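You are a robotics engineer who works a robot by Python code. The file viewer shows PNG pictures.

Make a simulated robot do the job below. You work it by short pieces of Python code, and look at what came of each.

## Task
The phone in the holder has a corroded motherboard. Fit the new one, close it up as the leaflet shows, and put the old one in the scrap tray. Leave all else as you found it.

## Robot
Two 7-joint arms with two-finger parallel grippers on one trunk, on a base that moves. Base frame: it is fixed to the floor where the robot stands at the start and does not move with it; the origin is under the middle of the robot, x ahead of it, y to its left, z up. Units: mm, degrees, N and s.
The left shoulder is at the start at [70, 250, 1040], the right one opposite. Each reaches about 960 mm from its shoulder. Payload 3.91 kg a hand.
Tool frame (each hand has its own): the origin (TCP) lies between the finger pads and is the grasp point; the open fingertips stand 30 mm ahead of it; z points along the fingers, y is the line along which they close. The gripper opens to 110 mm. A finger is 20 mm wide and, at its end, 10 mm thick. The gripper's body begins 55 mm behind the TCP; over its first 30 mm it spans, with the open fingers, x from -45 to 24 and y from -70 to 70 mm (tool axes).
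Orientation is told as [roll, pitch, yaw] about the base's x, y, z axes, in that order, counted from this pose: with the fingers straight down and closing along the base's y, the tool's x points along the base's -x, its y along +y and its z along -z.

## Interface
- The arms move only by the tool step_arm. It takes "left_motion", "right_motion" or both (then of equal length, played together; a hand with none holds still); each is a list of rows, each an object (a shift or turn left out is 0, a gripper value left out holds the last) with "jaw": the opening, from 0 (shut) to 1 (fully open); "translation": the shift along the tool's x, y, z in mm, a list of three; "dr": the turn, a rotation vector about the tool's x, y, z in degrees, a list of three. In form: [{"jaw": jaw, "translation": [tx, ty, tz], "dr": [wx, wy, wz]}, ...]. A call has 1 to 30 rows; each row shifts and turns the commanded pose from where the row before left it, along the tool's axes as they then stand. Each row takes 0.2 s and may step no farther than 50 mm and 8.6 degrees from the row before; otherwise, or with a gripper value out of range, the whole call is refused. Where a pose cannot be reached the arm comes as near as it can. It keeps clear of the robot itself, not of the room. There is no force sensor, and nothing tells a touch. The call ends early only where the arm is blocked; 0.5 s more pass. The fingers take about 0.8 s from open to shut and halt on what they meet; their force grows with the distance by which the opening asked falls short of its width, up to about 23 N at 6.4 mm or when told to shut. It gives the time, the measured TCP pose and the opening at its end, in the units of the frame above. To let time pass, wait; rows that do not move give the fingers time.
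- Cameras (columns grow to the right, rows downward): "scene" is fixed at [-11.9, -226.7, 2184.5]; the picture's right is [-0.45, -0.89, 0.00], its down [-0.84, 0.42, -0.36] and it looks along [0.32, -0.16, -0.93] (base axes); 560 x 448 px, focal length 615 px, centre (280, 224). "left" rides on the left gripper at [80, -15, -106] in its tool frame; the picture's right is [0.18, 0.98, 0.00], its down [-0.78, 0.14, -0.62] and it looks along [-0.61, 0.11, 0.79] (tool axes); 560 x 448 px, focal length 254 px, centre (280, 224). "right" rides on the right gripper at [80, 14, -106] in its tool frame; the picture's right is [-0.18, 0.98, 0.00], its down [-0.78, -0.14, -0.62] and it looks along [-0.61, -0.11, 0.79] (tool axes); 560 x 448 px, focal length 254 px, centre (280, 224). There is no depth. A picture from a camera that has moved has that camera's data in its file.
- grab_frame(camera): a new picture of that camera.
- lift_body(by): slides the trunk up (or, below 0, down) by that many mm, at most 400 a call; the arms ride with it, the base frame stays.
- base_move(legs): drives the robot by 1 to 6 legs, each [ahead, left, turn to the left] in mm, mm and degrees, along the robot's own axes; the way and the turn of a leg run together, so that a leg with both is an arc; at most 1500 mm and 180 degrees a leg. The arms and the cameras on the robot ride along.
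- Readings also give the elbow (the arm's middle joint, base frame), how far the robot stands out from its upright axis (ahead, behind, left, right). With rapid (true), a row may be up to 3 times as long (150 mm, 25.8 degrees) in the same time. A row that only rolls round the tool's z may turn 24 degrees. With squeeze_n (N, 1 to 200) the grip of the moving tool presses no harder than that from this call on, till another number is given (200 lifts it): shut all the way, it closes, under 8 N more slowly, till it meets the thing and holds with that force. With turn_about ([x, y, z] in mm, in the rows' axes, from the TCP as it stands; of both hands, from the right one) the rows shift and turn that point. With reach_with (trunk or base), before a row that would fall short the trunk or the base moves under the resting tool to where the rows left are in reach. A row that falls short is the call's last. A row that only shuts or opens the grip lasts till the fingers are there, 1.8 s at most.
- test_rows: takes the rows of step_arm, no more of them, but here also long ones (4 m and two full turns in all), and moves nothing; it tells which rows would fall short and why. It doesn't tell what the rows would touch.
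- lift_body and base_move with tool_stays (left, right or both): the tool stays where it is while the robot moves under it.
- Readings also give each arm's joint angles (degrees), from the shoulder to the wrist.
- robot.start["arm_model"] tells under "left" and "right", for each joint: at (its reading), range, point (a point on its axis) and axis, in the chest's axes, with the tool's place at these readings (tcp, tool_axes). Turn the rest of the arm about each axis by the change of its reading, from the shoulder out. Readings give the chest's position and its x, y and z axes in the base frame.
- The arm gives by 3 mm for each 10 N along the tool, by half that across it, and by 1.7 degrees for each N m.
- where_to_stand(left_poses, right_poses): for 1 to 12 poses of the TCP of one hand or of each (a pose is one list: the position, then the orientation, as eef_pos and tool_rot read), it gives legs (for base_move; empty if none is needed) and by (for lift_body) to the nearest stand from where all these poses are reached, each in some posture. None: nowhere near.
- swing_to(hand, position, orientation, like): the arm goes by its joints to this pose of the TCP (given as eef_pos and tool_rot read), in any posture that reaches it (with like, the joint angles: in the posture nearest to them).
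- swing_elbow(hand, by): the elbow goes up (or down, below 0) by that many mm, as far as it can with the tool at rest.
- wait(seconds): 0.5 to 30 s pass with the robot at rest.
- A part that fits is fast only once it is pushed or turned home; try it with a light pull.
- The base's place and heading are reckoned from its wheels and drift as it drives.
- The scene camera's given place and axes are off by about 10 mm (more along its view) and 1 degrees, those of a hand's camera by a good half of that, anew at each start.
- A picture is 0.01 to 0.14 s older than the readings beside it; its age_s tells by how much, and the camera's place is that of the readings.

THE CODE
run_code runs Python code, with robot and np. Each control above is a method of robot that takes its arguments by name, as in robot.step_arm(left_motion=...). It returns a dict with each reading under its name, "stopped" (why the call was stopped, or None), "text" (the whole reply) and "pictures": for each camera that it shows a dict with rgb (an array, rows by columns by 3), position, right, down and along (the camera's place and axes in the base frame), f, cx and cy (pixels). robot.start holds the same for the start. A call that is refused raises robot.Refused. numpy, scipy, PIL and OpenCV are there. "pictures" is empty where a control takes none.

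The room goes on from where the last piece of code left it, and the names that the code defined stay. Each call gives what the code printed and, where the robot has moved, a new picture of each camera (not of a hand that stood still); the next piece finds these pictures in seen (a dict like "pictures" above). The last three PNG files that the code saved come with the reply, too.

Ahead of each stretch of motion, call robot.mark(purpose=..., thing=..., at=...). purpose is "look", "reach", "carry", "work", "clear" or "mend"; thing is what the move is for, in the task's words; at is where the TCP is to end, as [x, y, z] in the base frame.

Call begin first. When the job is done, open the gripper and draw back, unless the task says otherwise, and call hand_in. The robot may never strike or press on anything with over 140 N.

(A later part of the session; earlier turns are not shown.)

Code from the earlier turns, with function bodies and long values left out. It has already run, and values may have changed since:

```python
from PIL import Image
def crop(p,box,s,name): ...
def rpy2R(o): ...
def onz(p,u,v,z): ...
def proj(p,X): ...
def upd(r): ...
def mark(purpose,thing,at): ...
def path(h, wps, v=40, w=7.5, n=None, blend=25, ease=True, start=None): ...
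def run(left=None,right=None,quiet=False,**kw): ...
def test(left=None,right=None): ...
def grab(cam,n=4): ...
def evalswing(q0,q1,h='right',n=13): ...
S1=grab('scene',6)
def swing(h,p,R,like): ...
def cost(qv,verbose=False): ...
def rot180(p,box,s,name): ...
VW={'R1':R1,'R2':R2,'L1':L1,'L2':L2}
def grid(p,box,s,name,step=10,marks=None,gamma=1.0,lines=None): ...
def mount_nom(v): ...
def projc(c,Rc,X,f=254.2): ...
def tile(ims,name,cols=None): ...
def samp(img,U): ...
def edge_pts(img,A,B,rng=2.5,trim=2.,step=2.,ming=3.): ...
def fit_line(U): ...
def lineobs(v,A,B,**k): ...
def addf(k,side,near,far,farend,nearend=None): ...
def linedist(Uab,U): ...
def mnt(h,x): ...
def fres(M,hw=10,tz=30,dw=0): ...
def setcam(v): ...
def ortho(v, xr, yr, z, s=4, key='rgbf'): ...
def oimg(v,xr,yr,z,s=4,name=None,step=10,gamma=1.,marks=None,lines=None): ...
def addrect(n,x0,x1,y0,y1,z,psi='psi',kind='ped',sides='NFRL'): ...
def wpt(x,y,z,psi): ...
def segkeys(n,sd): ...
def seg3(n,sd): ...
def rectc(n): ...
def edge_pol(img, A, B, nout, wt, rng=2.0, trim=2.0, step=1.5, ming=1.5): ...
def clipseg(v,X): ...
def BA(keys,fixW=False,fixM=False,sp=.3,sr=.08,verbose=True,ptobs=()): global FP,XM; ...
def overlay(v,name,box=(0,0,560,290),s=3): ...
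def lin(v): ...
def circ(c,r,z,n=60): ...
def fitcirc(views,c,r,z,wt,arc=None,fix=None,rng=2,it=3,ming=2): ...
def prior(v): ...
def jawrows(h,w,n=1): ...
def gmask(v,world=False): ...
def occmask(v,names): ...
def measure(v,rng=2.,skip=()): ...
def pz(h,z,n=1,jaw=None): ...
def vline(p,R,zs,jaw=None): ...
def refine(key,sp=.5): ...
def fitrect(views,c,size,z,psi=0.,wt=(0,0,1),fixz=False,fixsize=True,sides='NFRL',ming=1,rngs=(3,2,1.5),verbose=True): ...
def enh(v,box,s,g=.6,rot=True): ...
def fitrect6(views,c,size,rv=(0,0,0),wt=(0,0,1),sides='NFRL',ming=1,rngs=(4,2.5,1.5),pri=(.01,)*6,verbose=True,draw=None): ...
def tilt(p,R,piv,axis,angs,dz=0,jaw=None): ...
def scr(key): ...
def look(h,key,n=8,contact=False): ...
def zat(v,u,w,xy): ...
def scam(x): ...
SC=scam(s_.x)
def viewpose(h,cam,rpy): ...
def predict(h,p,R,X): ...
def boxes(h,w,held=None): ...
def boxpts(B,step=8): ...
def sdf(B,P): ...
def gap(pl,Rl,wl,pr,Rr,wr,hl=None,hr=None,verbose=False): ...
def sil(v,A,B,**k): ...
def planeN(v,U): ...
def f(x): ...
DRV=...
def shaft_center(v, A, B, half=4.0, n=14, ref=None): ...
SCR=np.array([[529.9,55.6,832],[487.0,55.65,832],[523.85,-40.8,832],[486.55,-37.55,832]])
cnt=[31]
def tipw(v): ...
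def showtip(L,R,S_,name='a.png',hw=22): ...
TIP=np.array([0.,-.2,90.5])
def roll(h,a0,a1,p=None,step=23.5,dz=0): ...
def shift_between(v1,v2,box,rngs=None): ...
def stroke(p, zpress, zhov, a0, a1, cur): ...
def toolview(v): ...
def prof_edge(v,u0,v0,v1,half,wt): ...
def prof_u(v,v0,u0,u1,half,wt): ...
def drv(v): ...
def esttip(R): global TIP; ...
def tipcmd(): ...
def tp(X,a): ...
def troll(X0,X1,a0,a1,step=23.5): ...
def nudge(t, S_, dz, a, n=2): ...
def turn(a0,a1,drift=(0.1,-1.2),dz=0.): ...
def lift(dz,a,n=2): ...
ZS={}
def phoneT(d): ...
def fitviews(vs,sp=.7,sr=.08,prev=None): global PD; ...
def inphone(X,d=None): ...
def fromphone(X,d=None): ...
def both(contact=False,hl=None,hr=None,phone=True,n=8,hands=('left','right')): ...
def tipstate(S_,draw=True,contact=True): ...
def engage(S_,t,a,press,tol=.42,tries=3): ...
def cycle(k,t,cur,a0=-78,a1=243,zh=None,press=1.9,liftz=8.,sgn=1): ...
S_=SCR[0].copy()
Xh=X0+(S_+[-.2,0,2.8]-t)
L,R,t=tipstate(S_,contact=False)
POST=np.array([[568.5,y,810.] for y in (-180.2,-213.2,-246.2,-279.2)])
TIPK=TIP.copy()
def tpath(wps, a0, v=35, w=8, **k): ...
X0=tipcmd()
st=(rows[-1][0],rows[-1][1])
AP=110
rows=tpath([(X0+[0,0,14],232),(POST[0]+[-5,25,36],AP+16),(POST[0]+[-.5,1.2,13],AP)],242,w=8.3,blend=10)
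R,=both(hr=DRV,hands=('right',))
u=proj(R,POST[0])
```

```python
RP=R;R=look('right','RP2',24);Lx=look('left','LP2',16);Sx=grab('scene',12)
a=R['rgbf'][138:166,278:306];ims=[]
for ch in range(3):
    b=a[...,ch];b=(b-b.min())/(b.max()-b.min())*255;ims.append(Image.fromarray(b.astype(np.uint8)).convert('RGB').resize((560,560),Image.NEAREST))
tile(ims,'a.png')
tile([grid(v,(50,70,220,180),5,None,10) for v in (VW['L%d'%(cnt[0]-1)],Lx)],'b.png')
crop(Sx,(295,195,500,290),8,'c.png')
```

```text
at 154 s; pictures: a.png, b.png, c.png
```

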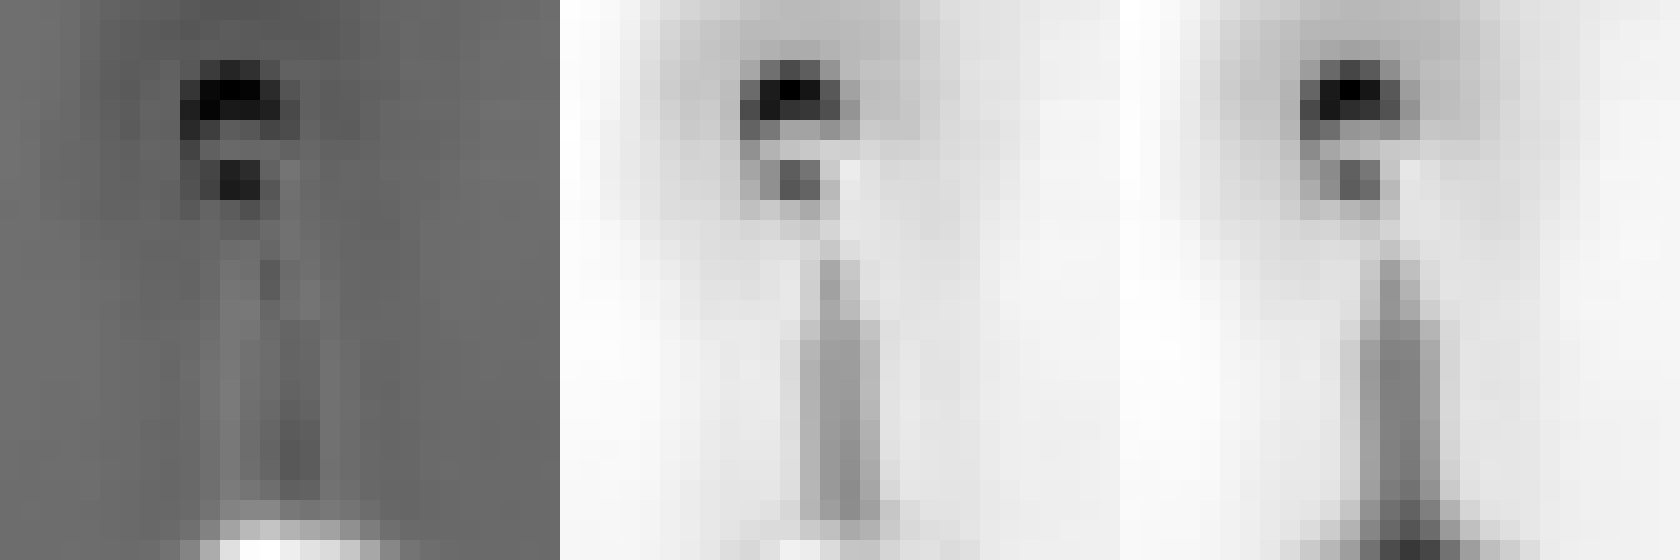

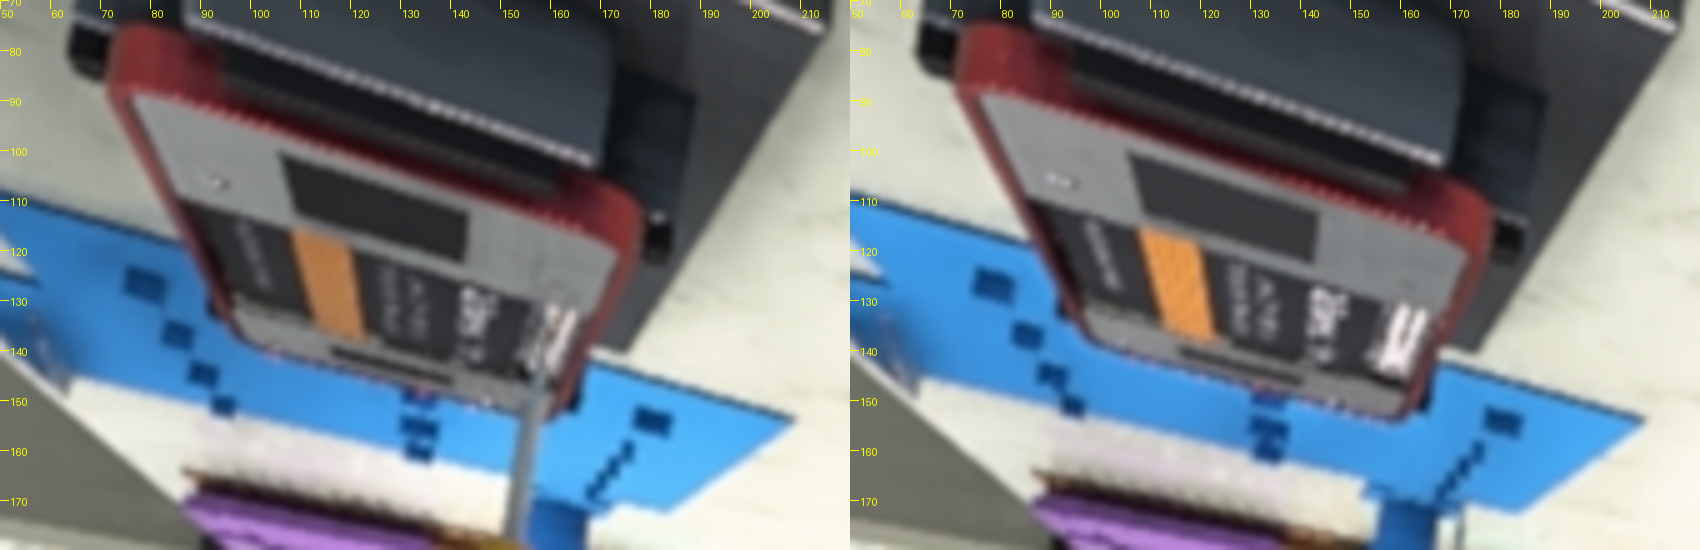

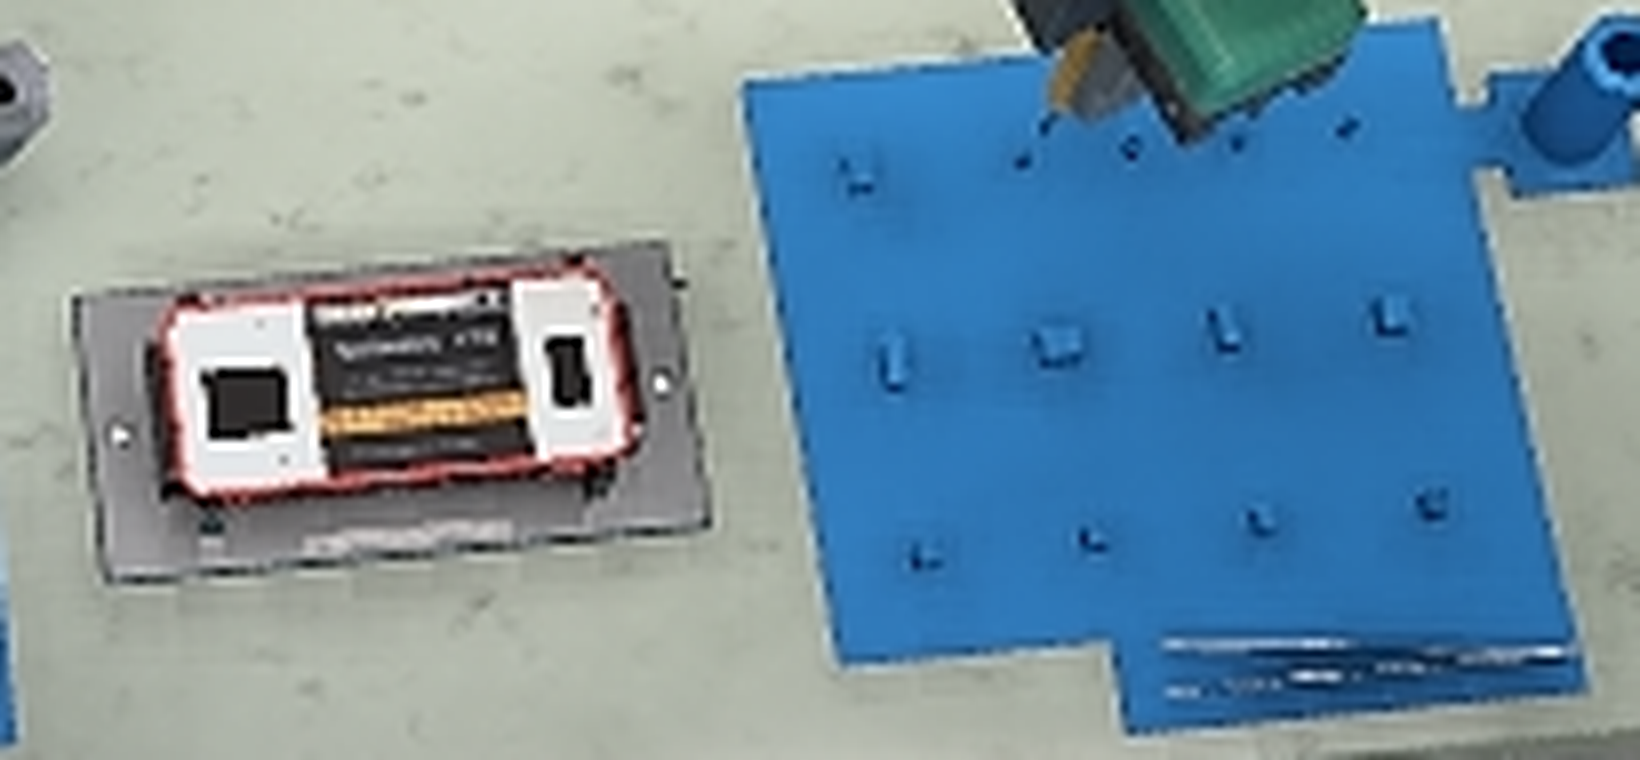

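```python
d=np.abs(Sx['rgbf']-S1['rgbf']).mean(2)
tile([grid(S1,(360,212,405,250),14,None,5),grid(Sx,(360,212,405,250),14,None,5),grid(np.repeat(np.clip(d*5,0,255).astype(np.uint8)[...,None],3,2),(360,212,405,250),14,None,5)],'a.png')
print(onz(SC,380,230.5,803))
grid(np.repeat(np.clip(d*6,0,255).astype(np.uint8)[...,None],3,2),(280,170,520,320),6,'b.png',20)
```

```text
[539.88 -72.31 803.  ]
at 154 s; pictures: a.png, b.png
```

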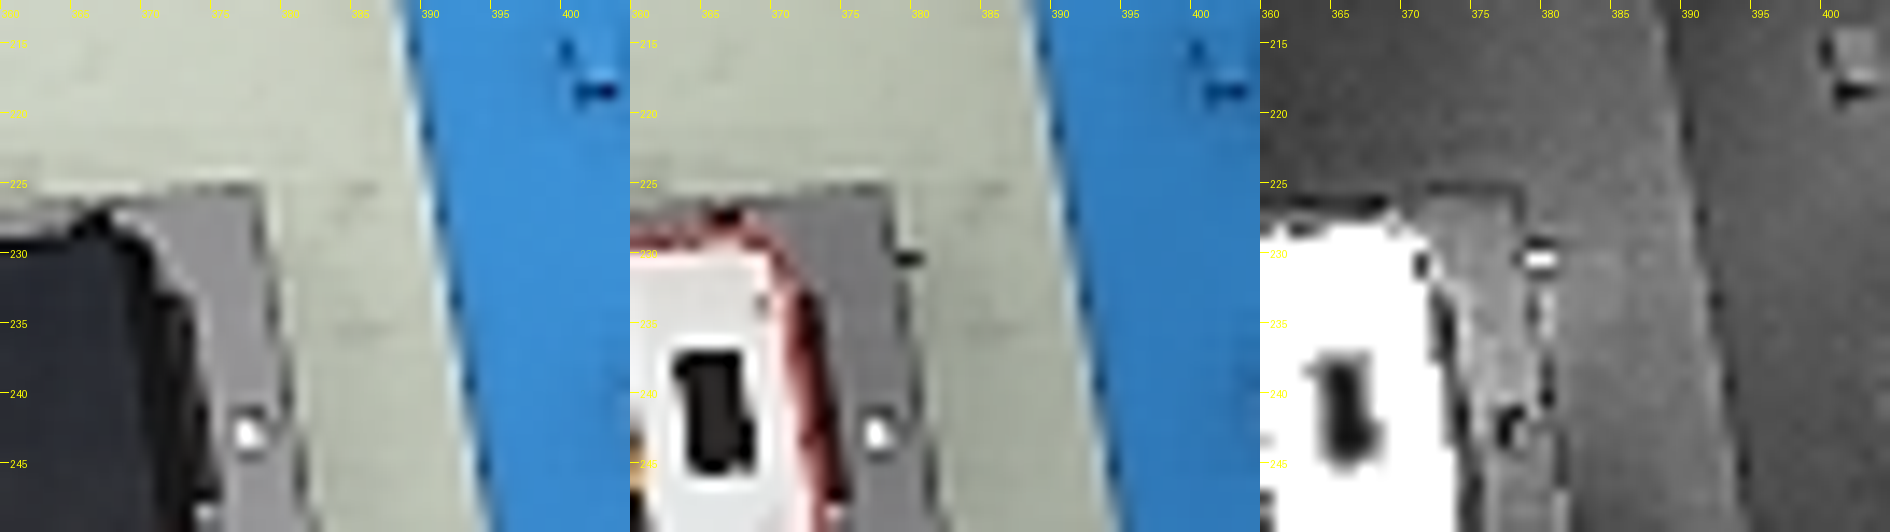

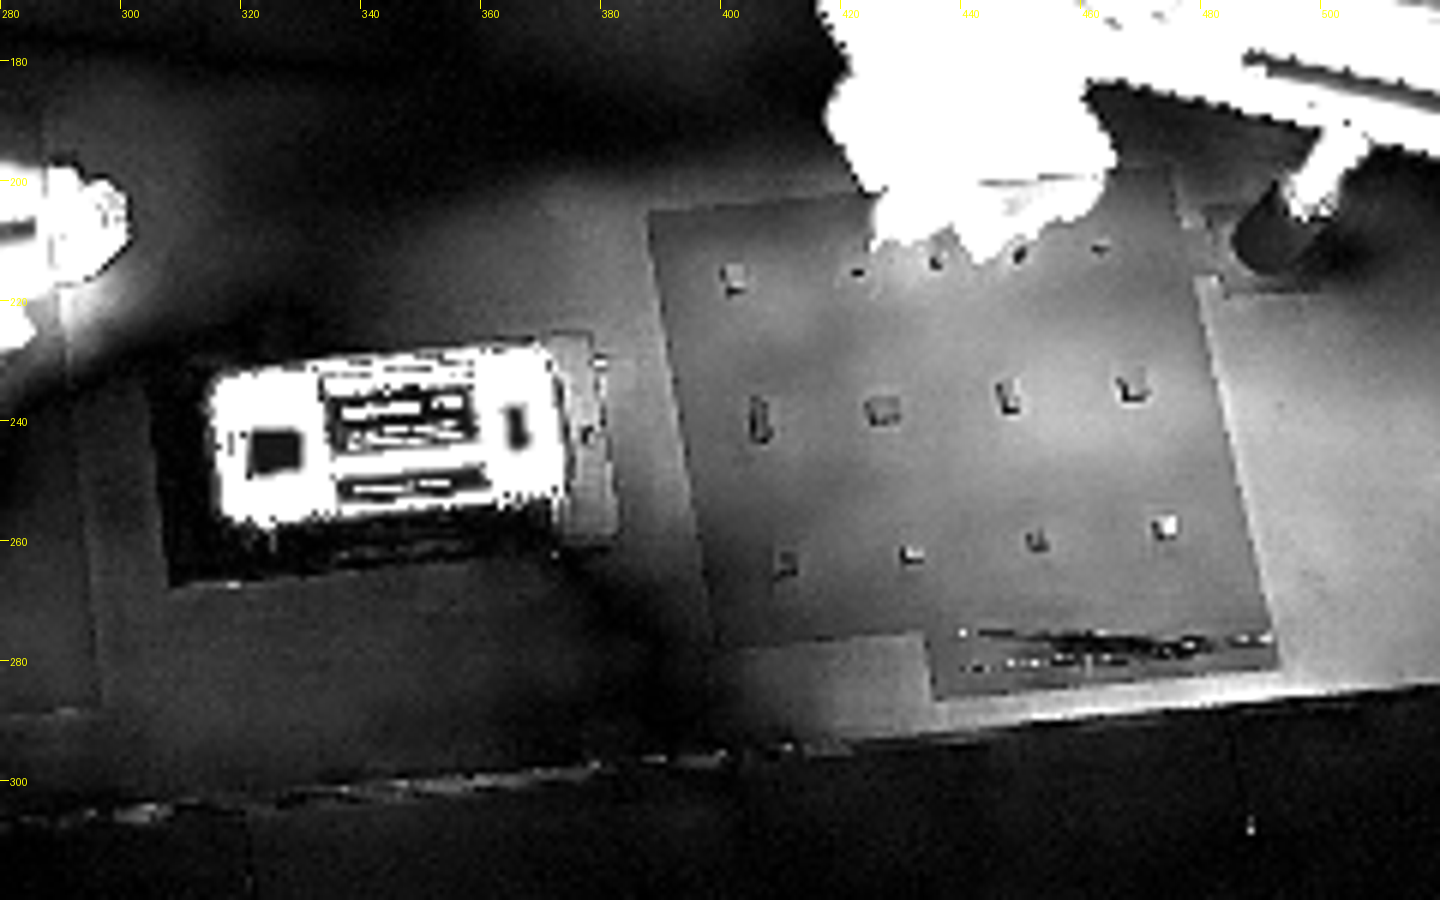

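```python
Xs=np.array([540.,-73.,803.])
mark('mend','dropped screw',Xs+[0,0,105])
run(right=tpath([([560,-160,832],AP),(Xs+[0,-2,20],AP)],AP,v=30,blend=10))
R,=both(hr=DRV,hands=('right',),n=16);print(tipw(R),tipw(R)-tipcmd(),len(R['obs']))
u=proj(R,Xs);grid(R,(int(u[0]-20),int(u[1]-20),int(u[0]+20),int(u[1]+20)),22,'a.png',5,marks=[u,proj(R,tipw(R))])
oimg(R,(528,552),(-84,-60),803,36,'b.png',step=2)
```

```text
right p [540.   -78.03 912.2 ] rpy [  0.1   0.4 109.9] w 12.8 err [-0.11 -1.95 -1.3 ] [-0.41 -0.04 -0.1 ] q [  88.   30. -100.  105.   85.  -80.  -34.] e [ 427. -423. 1174.]
chest [   5.87    4.52 1192.2 ] t 155.5
[540.07 -77.34 820.64] [ 0.07 -2.34 -2.36] 15
at 155 s; pictures: scene, right, a.png, b.png
```

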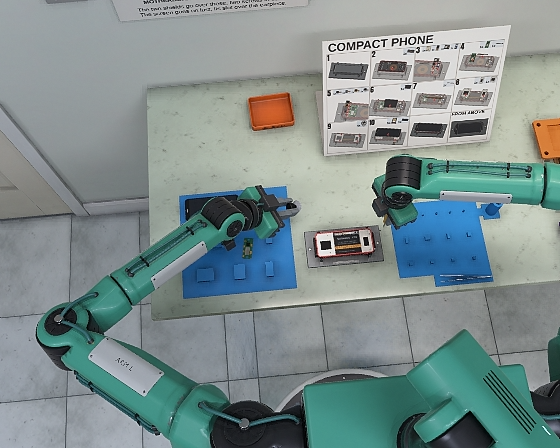

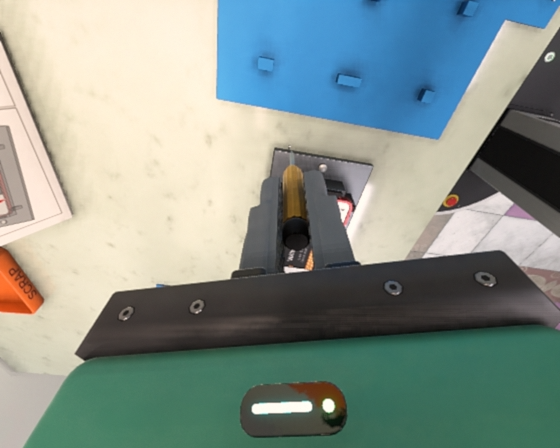

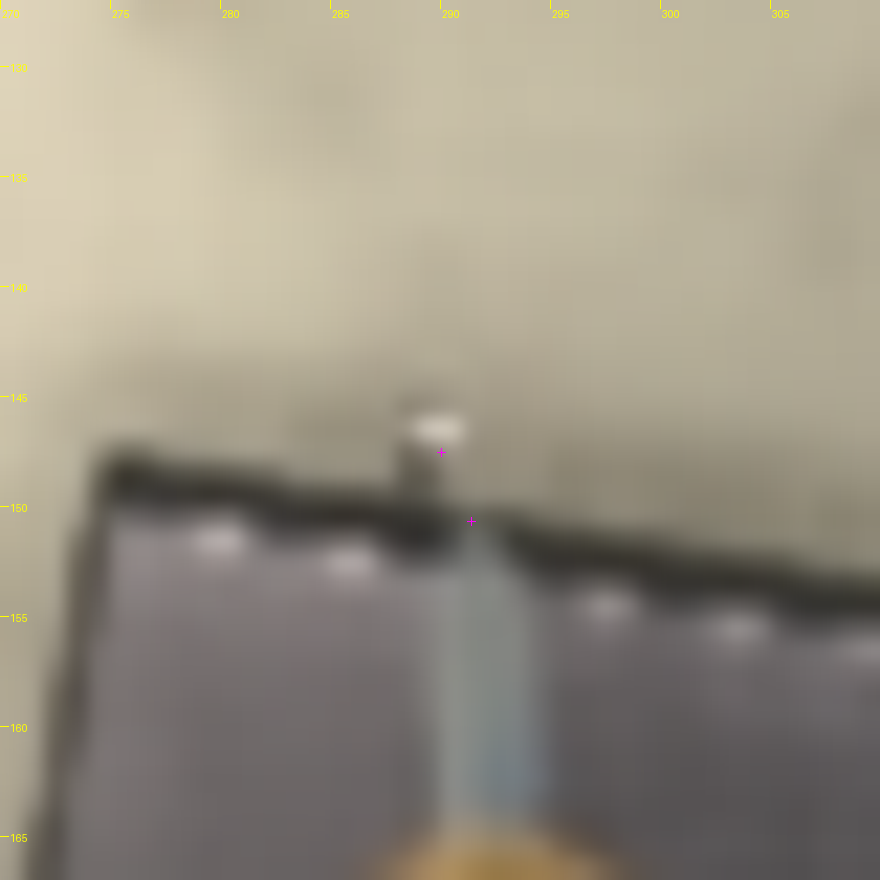

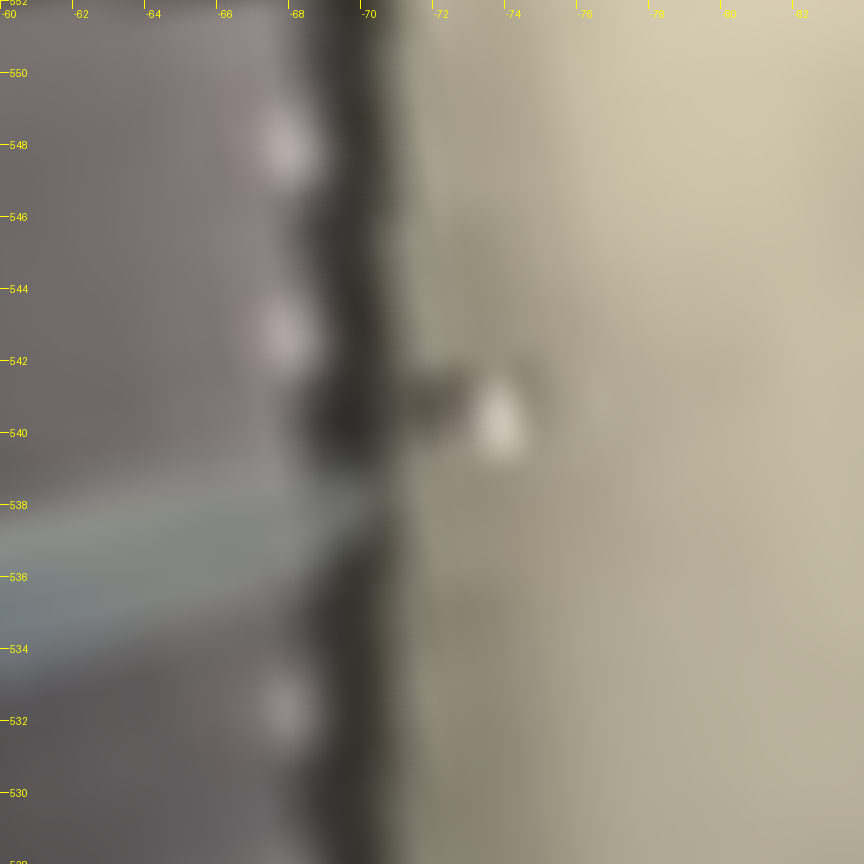

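```python
def rtip(contact=False,n=12):
    R,=both(hr=DRV,hands=('right',),n=n,contact='right' if contact else False);t=tipw(R);print('tip',t,'trk',t-tipcmd(),len(R['obs']));return R,t
def tipimg(R,name=None,marks=(),hw=16,s=22):
    return grid(R,(292-hw,150-hw,292+hw,150+hw),s,name,5,marks=[proj(R,m) for m in marks])
t=tipw(R);nudge(t,np.array([540.3,-75.6,808.]),0,AP,n=3);R,t=rtip();ims=[tipimg(R,marks=[[540.3,-74,803.2]])]
nudge(t,np.array([540.3,-75.3,803.6]),0,AP,n=3);R,t=rtip();ims.append(tipimg(R,marks=[[540.3,-74,803.2]]))
tile(ims,'a.png')
```

```text
tip [540.08 -75.93 809.15] trk [-0.14 -2.67 -1.21] 13
tip [539.98 -75.18 802.82] trk [-0.47 -2.55 -1.99] 15
at 157 s; pictures: scene, right, a.png
```

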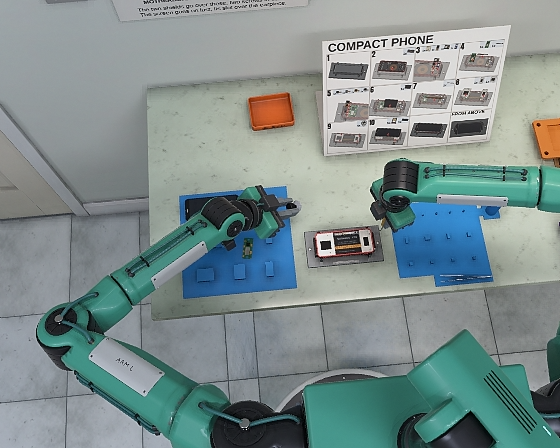

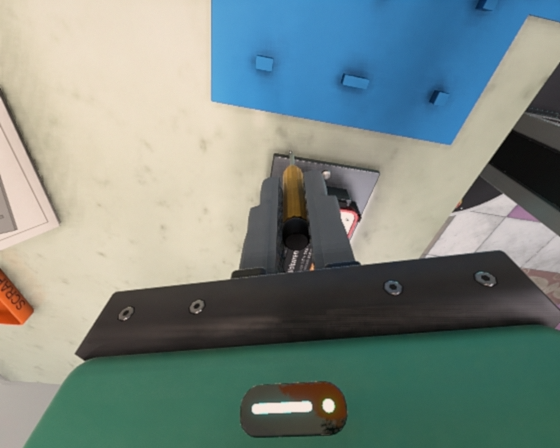

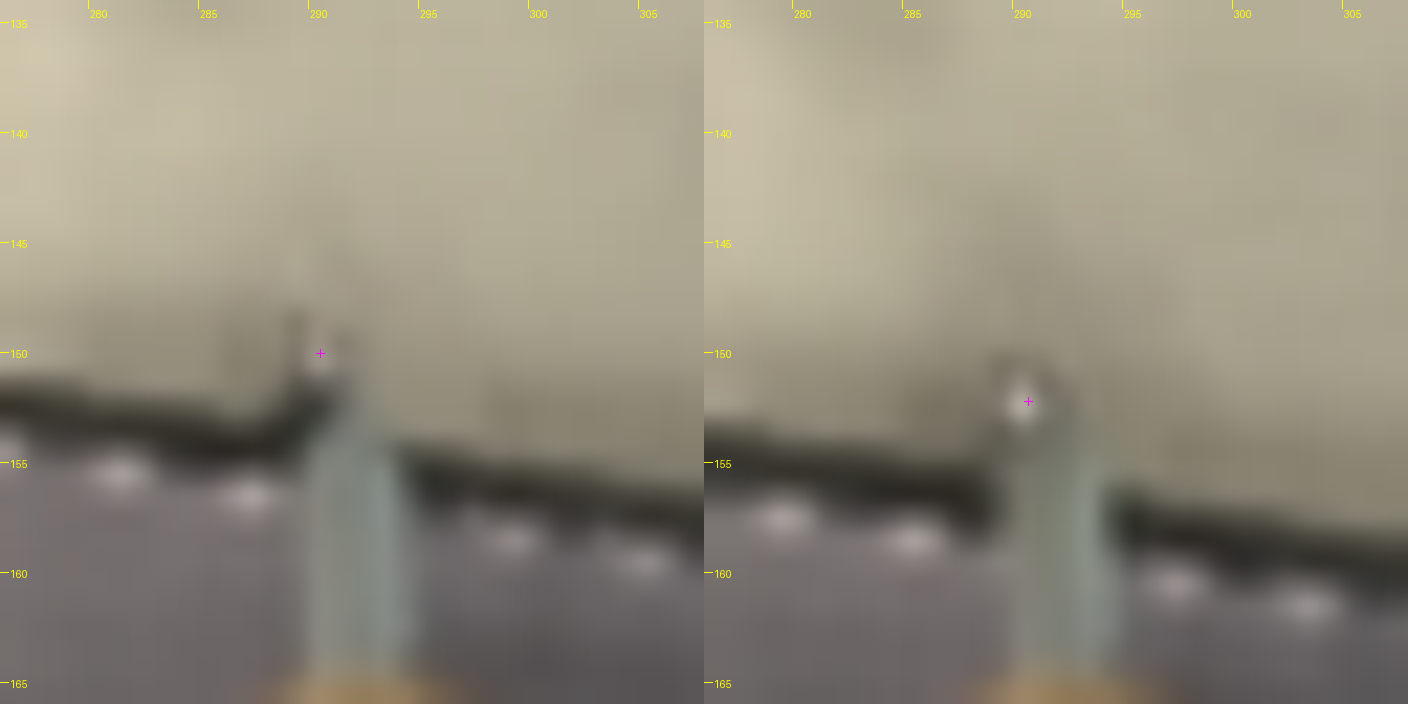

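```python
X0=tipcmd();X1=X0+[.4,.9,.5]
run(right=[tp(X1,AP),tp(X1,AP)]+[tp(X1+d,AP) for d in ([0,0,1],[0,-.3,3],[0,-1.5,6],[0,-4,9],[0,-7,11])],quiet=True)
R,t=rtip();tipimg(R,'a.png',marks=[[540.3,-74,803.2]])
```

```text
tip [541.01 -80.86 814.36] trk [ 0.16 -2.12 -1.95] 16
at 159 s; pictures: scene, right, a.png
```

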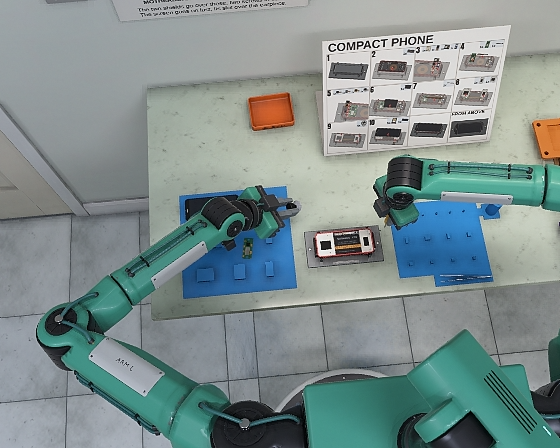

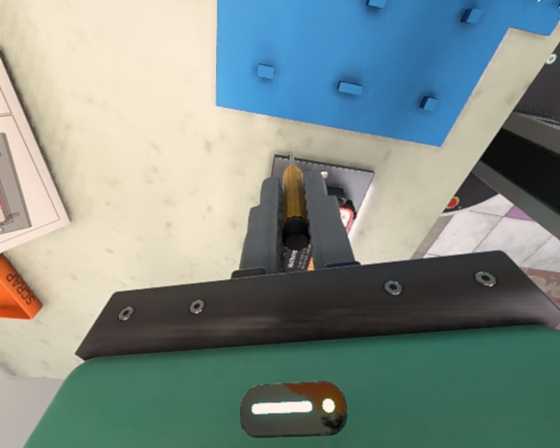

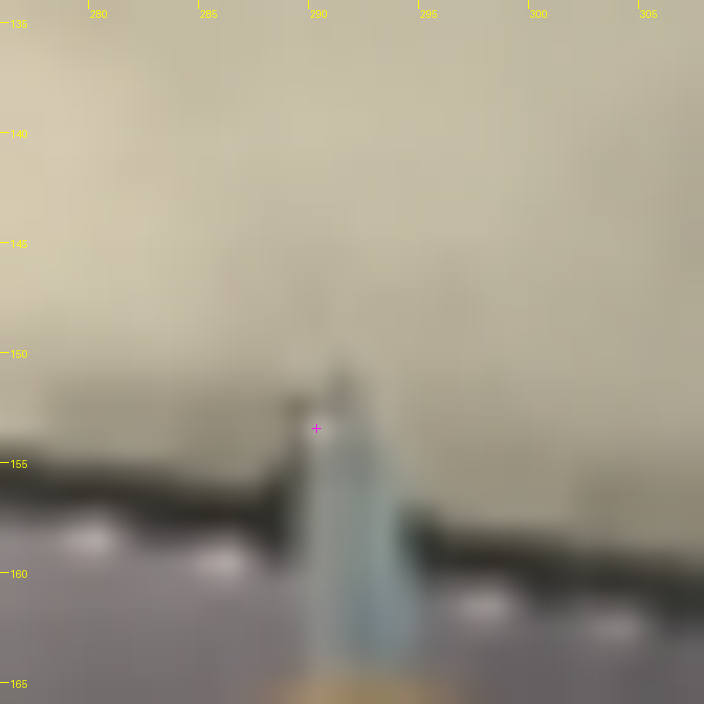

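```python
SCR[1:]+=np.array([.18,-.03,0]);SCR[:,2]=831.1;print(SCR)
def esttip(R):
    global TIP
    d=drv(R);xs=-(d['sh']-153.24)/1.25*102/93.5;xc=-(d['cone']-164.09)/1.34*102/70
    x=.5*(xs+xc) if abs(xs-xc)<.45 else (xs if abs(xs-TIP[0])<abs(xc-TIP[0]) else xc)
    y=-.2+((d['ushaft']-291.79)+.2*x*.85)/1.24
    if abs(x-TIP[0])<.8: TIP=np.array([x,y if abs(y-TIP[1])<.3 else TIP[1],90.5])
    return TIP
TIP=TIPK.copy()
k=1;S_=SCR[k].copy();X0=tipcmd()
TRK=np.array([.6,-1.8,-2.2])
rows=tpath([(X0+[0,0,36],AP-14),(S_+[0,-10,22]-TRK,AP-96),(S_+[0,0,6]-TRK,AP-112)],AP,w=8.3,blend=10)
rows+=troll(S_+[0,0,6]-TRK,S_+[0,0,4]-TRK,AP-112,-74)
test(right=rows)
mark('reach','second screw of the left shield',S_+[0,0,91])
run(right=rows,quiet=True)
L,R,t=tipstate(S_,contact=False)
```

```text
[[530.08  55.57 831.1 ]
 [487.18  55.62 831.1 ]
 [524.03 -40.83 831.1 ]
 [486.73 -37.58 831.1 ]]
every row is in reach
tip [487.33  55.24 835.75] off [ 0.15 -0.38  4.65] trk [ 0.36 -2.14 -1.55] TIP [-1.04 -0.04] phone [-0.03  0.2   0.25] q7 164.6
at 163 s; pictures: scene, right, a.png
```

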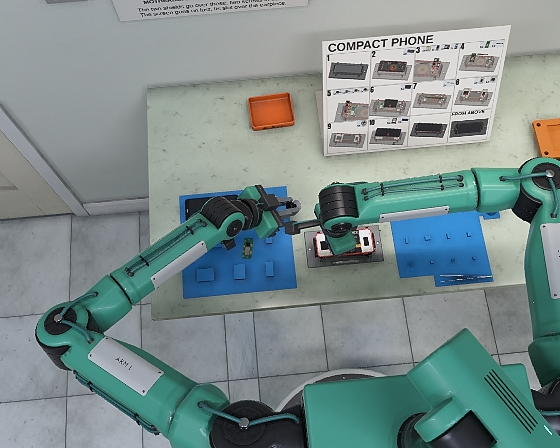

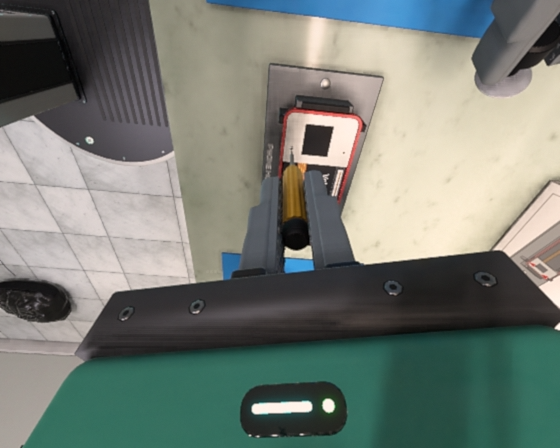

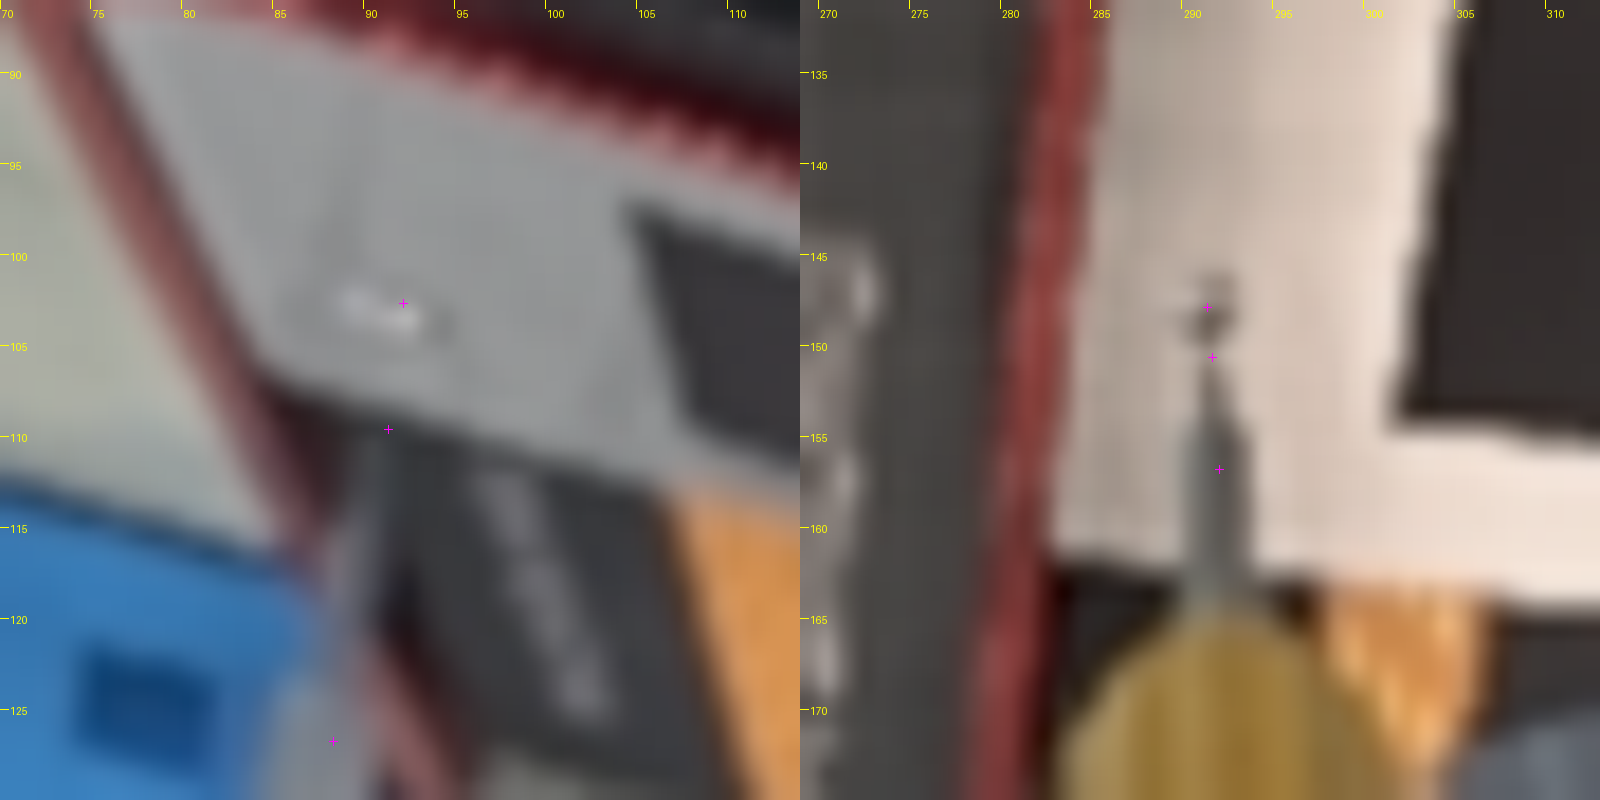

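```python
import inspect
L,R,t=tipstate(S_,contact=False)
from PIL import Image
Image.fromarray(np.hstack([np.clip(L['img'],0,255).astype(np.uint8),np.clip(R['img'],0,255).astype(np.uint8)])).save('b.png') if 'img' in L else print(L.keys())
```

```text
tip [487.33  55.26 835.77] off [ 0.15 -0.36  4.67] trk [ 0.36 -2.13 -1.53] TIP [-1.04 -0.04] phone [-0.03  0.2   0.25] q7 164.6
dict_keys(['position', 'right', 'down', 'along', 'f', 'cx', 'cy', 'age_s', 'rgb', 'rgbf', 'tp', 'tR', 'w', 'cp', 'cR', 'cam', 'Hc', 'H0', 'H', 'held', 'lin', 'obs', 'dH', 'PD'])
at 163 s; pictures: a.png
```

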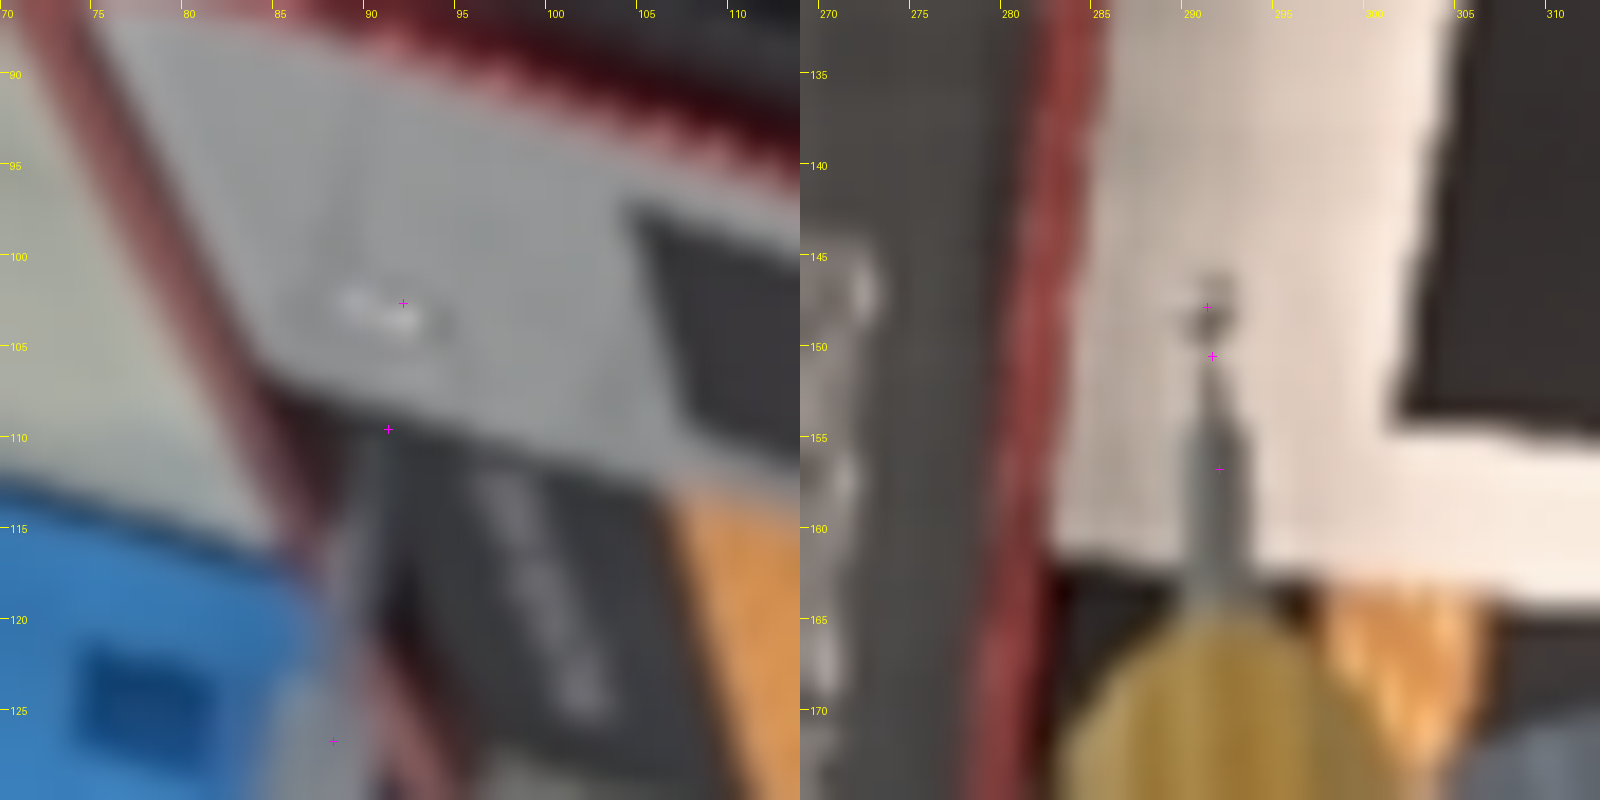

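```python
mark('work','screw of the left shield (near)',SCR[1]+[0,0,90.5])
L,R,t=cycle(1,t,-74,a0=-74,a1=243,press=2.3,liftz=7.)
print(ZS)
```

```text
tip [487.3   55.35 830.72] off [ 0.12 -0.27 -0.38] trk [ 0.7  -2.29  0.38] TIP [-1.11 -0.04] phone [-0.06  0.23  0.22] q7 164.9
tip [486.87  55.54 831.18] off [-0.31 -0.08  0.08] trk [ 0.88 -1.91  0.55] TIP [-1.29 -0.16] phone [0.3  0.28 0.11] q7 -151.9
   z 830.72 -> 831.18 in
tip [486.91  55.87 835.16] off [-0.27  0.25  4.06] trk [ 0.81 -1.74 -2.48] TIP [-1.11 -0.02] phone [0.38 0.2  0.08] q7 -151.6
{0: np.float64(832.9502479073906), 1: np.float64(831.1801969244269)}
at 168 s; pictures: scene, right, a.png
```

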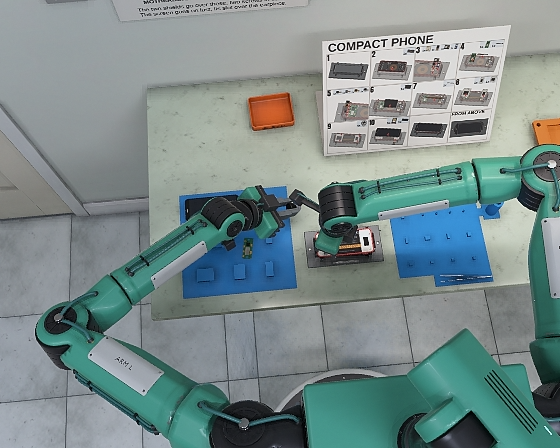

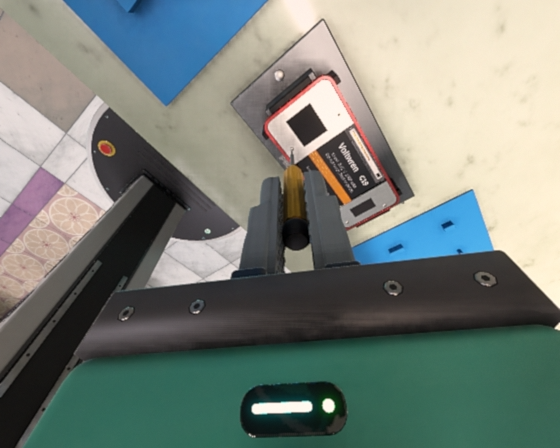

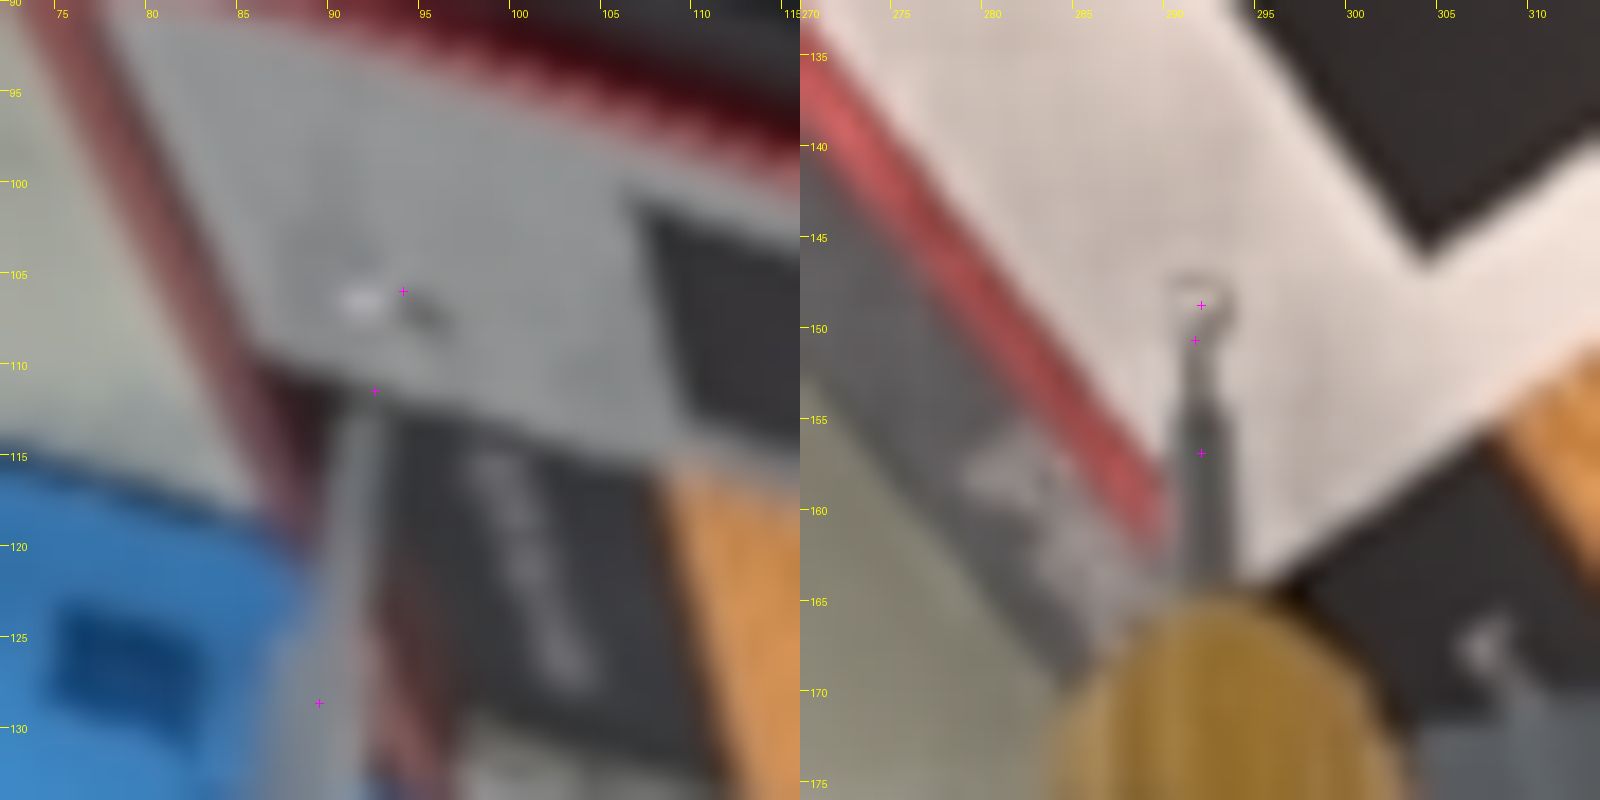

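```python
for i in range(2):
    L,R,t=cycle(1,t,243,a0=-74,a1=243,press=2.3,liftz=7.)
print(ZS)
```

```text
tip [486.44  56.41 833.85] off [-0.74  0.79  2.67] trk [ 0.31 -0.87 -2.6 ] TIP [-1.23 -0.09] phone [ 0.28  0.12 -0.  ] q7 164.6
tip [486.51  55.3  833.32] off [-0.67 -0.32  2.14] trk [-0.1  -1.24 -2.46] TIP [-1.17 -0.09] phone [ 0.27  0.12 -0.01] q7 164.5
tip [487.21  55.27 830.81] off [ 0.03 -0.35 -0.37] trk [ 0.18 -1.41 -0.53] TIP [-1.31 -0.12] phone [0.29 0.17 0.  ] q7 164.8
tip [487.29  56.15 831.4 ] off [0.11 0.53 0.22] trk [ 0.27 -0.46 -0.24] TIP [-1.31 -0.12] phone [0.36 0.27 0.11] q7 -152.6
   z 830.81 -> 831.40 in
tip [486.87  55.57 835.96] off [-0.31 -0.05  4.78] trk [ 0.31 -0.55 -2.68] TIP [-2.09 -0.24] phone [0.34 0.12 0.08] q7 -152.2
tip [487.44  55.48 834.73] off [ 0.26 -0.14  3.33] trk [ 0.8  -0.81 -2.15] TIP [-2.04 -0.21] phone [0.29 0.02 0.01] q7 164.2
tip [487.11  55.21 830.88] off [-0.07 -0.41 -0.52] trk [ 0.96 -1.16 -0.37] TIP [-2.13 -0.26] phone [0.26 0.   0.05] q7 164.2
tip [486.83  55.54 831.69] off [-0.35 -0.08  0.29] trk [ 0.88 -0.57  0.14] TIP [-2.23 -0.33] phone [0.39 0.23 0.11] q7 -152.5
   z 830.88 -> 831.69 in
tip [486.77  55.72 834.8 ] off [-0.41  0.1   3.4 ] trk [ 0.71 -0.52 -3.76] TIP [-2.19 -0.29] phone [0.33 0.11 0.1 ] q7 -152.2
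{0: np.float64(832.9502479073906), 1: np.float64(831.692896099702)}
at 185 s; pictures: scene, a.png
```

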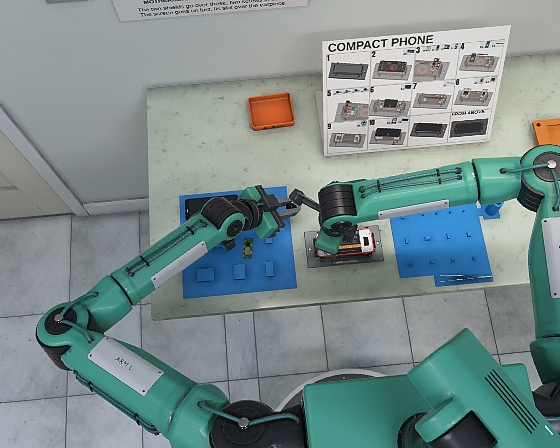

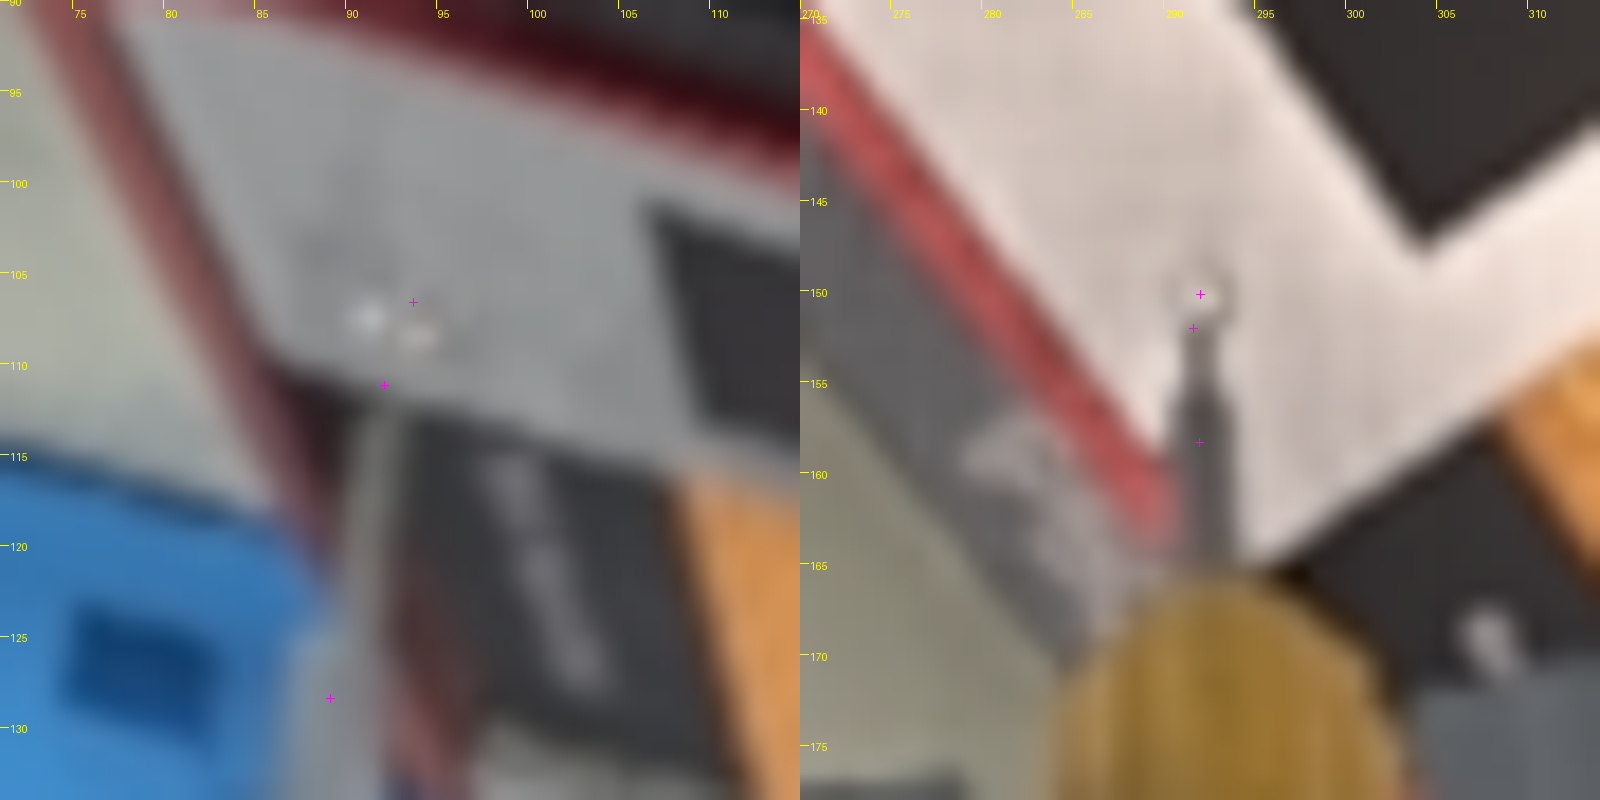

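```python
L,R,t=cycle(1,t,243,a0=-74,a1=243,press=2.3,liftz=7.)
print(ZS)
```

```text
tip [486.98  55.79 836.01] off [-0.2   0.17  4.32] trk [ 0.73 -0.45 -2.24] TIP [-2.17 -0.22] phone [ 0.29  0.01 -0.01] q7 164.5
tip [487.01  55.48 831.63] off [-0.17 -0.14 -0.07] trk [ 0.84 -0.48 -0.01] TIP [-2.22 -0.32] phone [ 0.24  0.05 -0.01] q7 164.7
tip [486.87  55.58 831.96] off [-0.31 -0.04  0.27] trk [ 0.57 -0.37  0.03] TIP [-2.47 -0.27] phone [ 0.14 -0.14  0.15] q7 -152.1
   z 831.63 -> 831.96 in
tip [486.69  55.46 835.22] off [-0.49 -0.16  3.53] trk [ 0.38 -0.62 -3.71] TIP [-2.43 -0.23] phone [ 0.18 -0.24  0.17] q7 -152.1
{0: np.float64(832.9502479073906), 1: np.float64(831.9611340618126)}
at 193 s; pictures: scene, a.png
```

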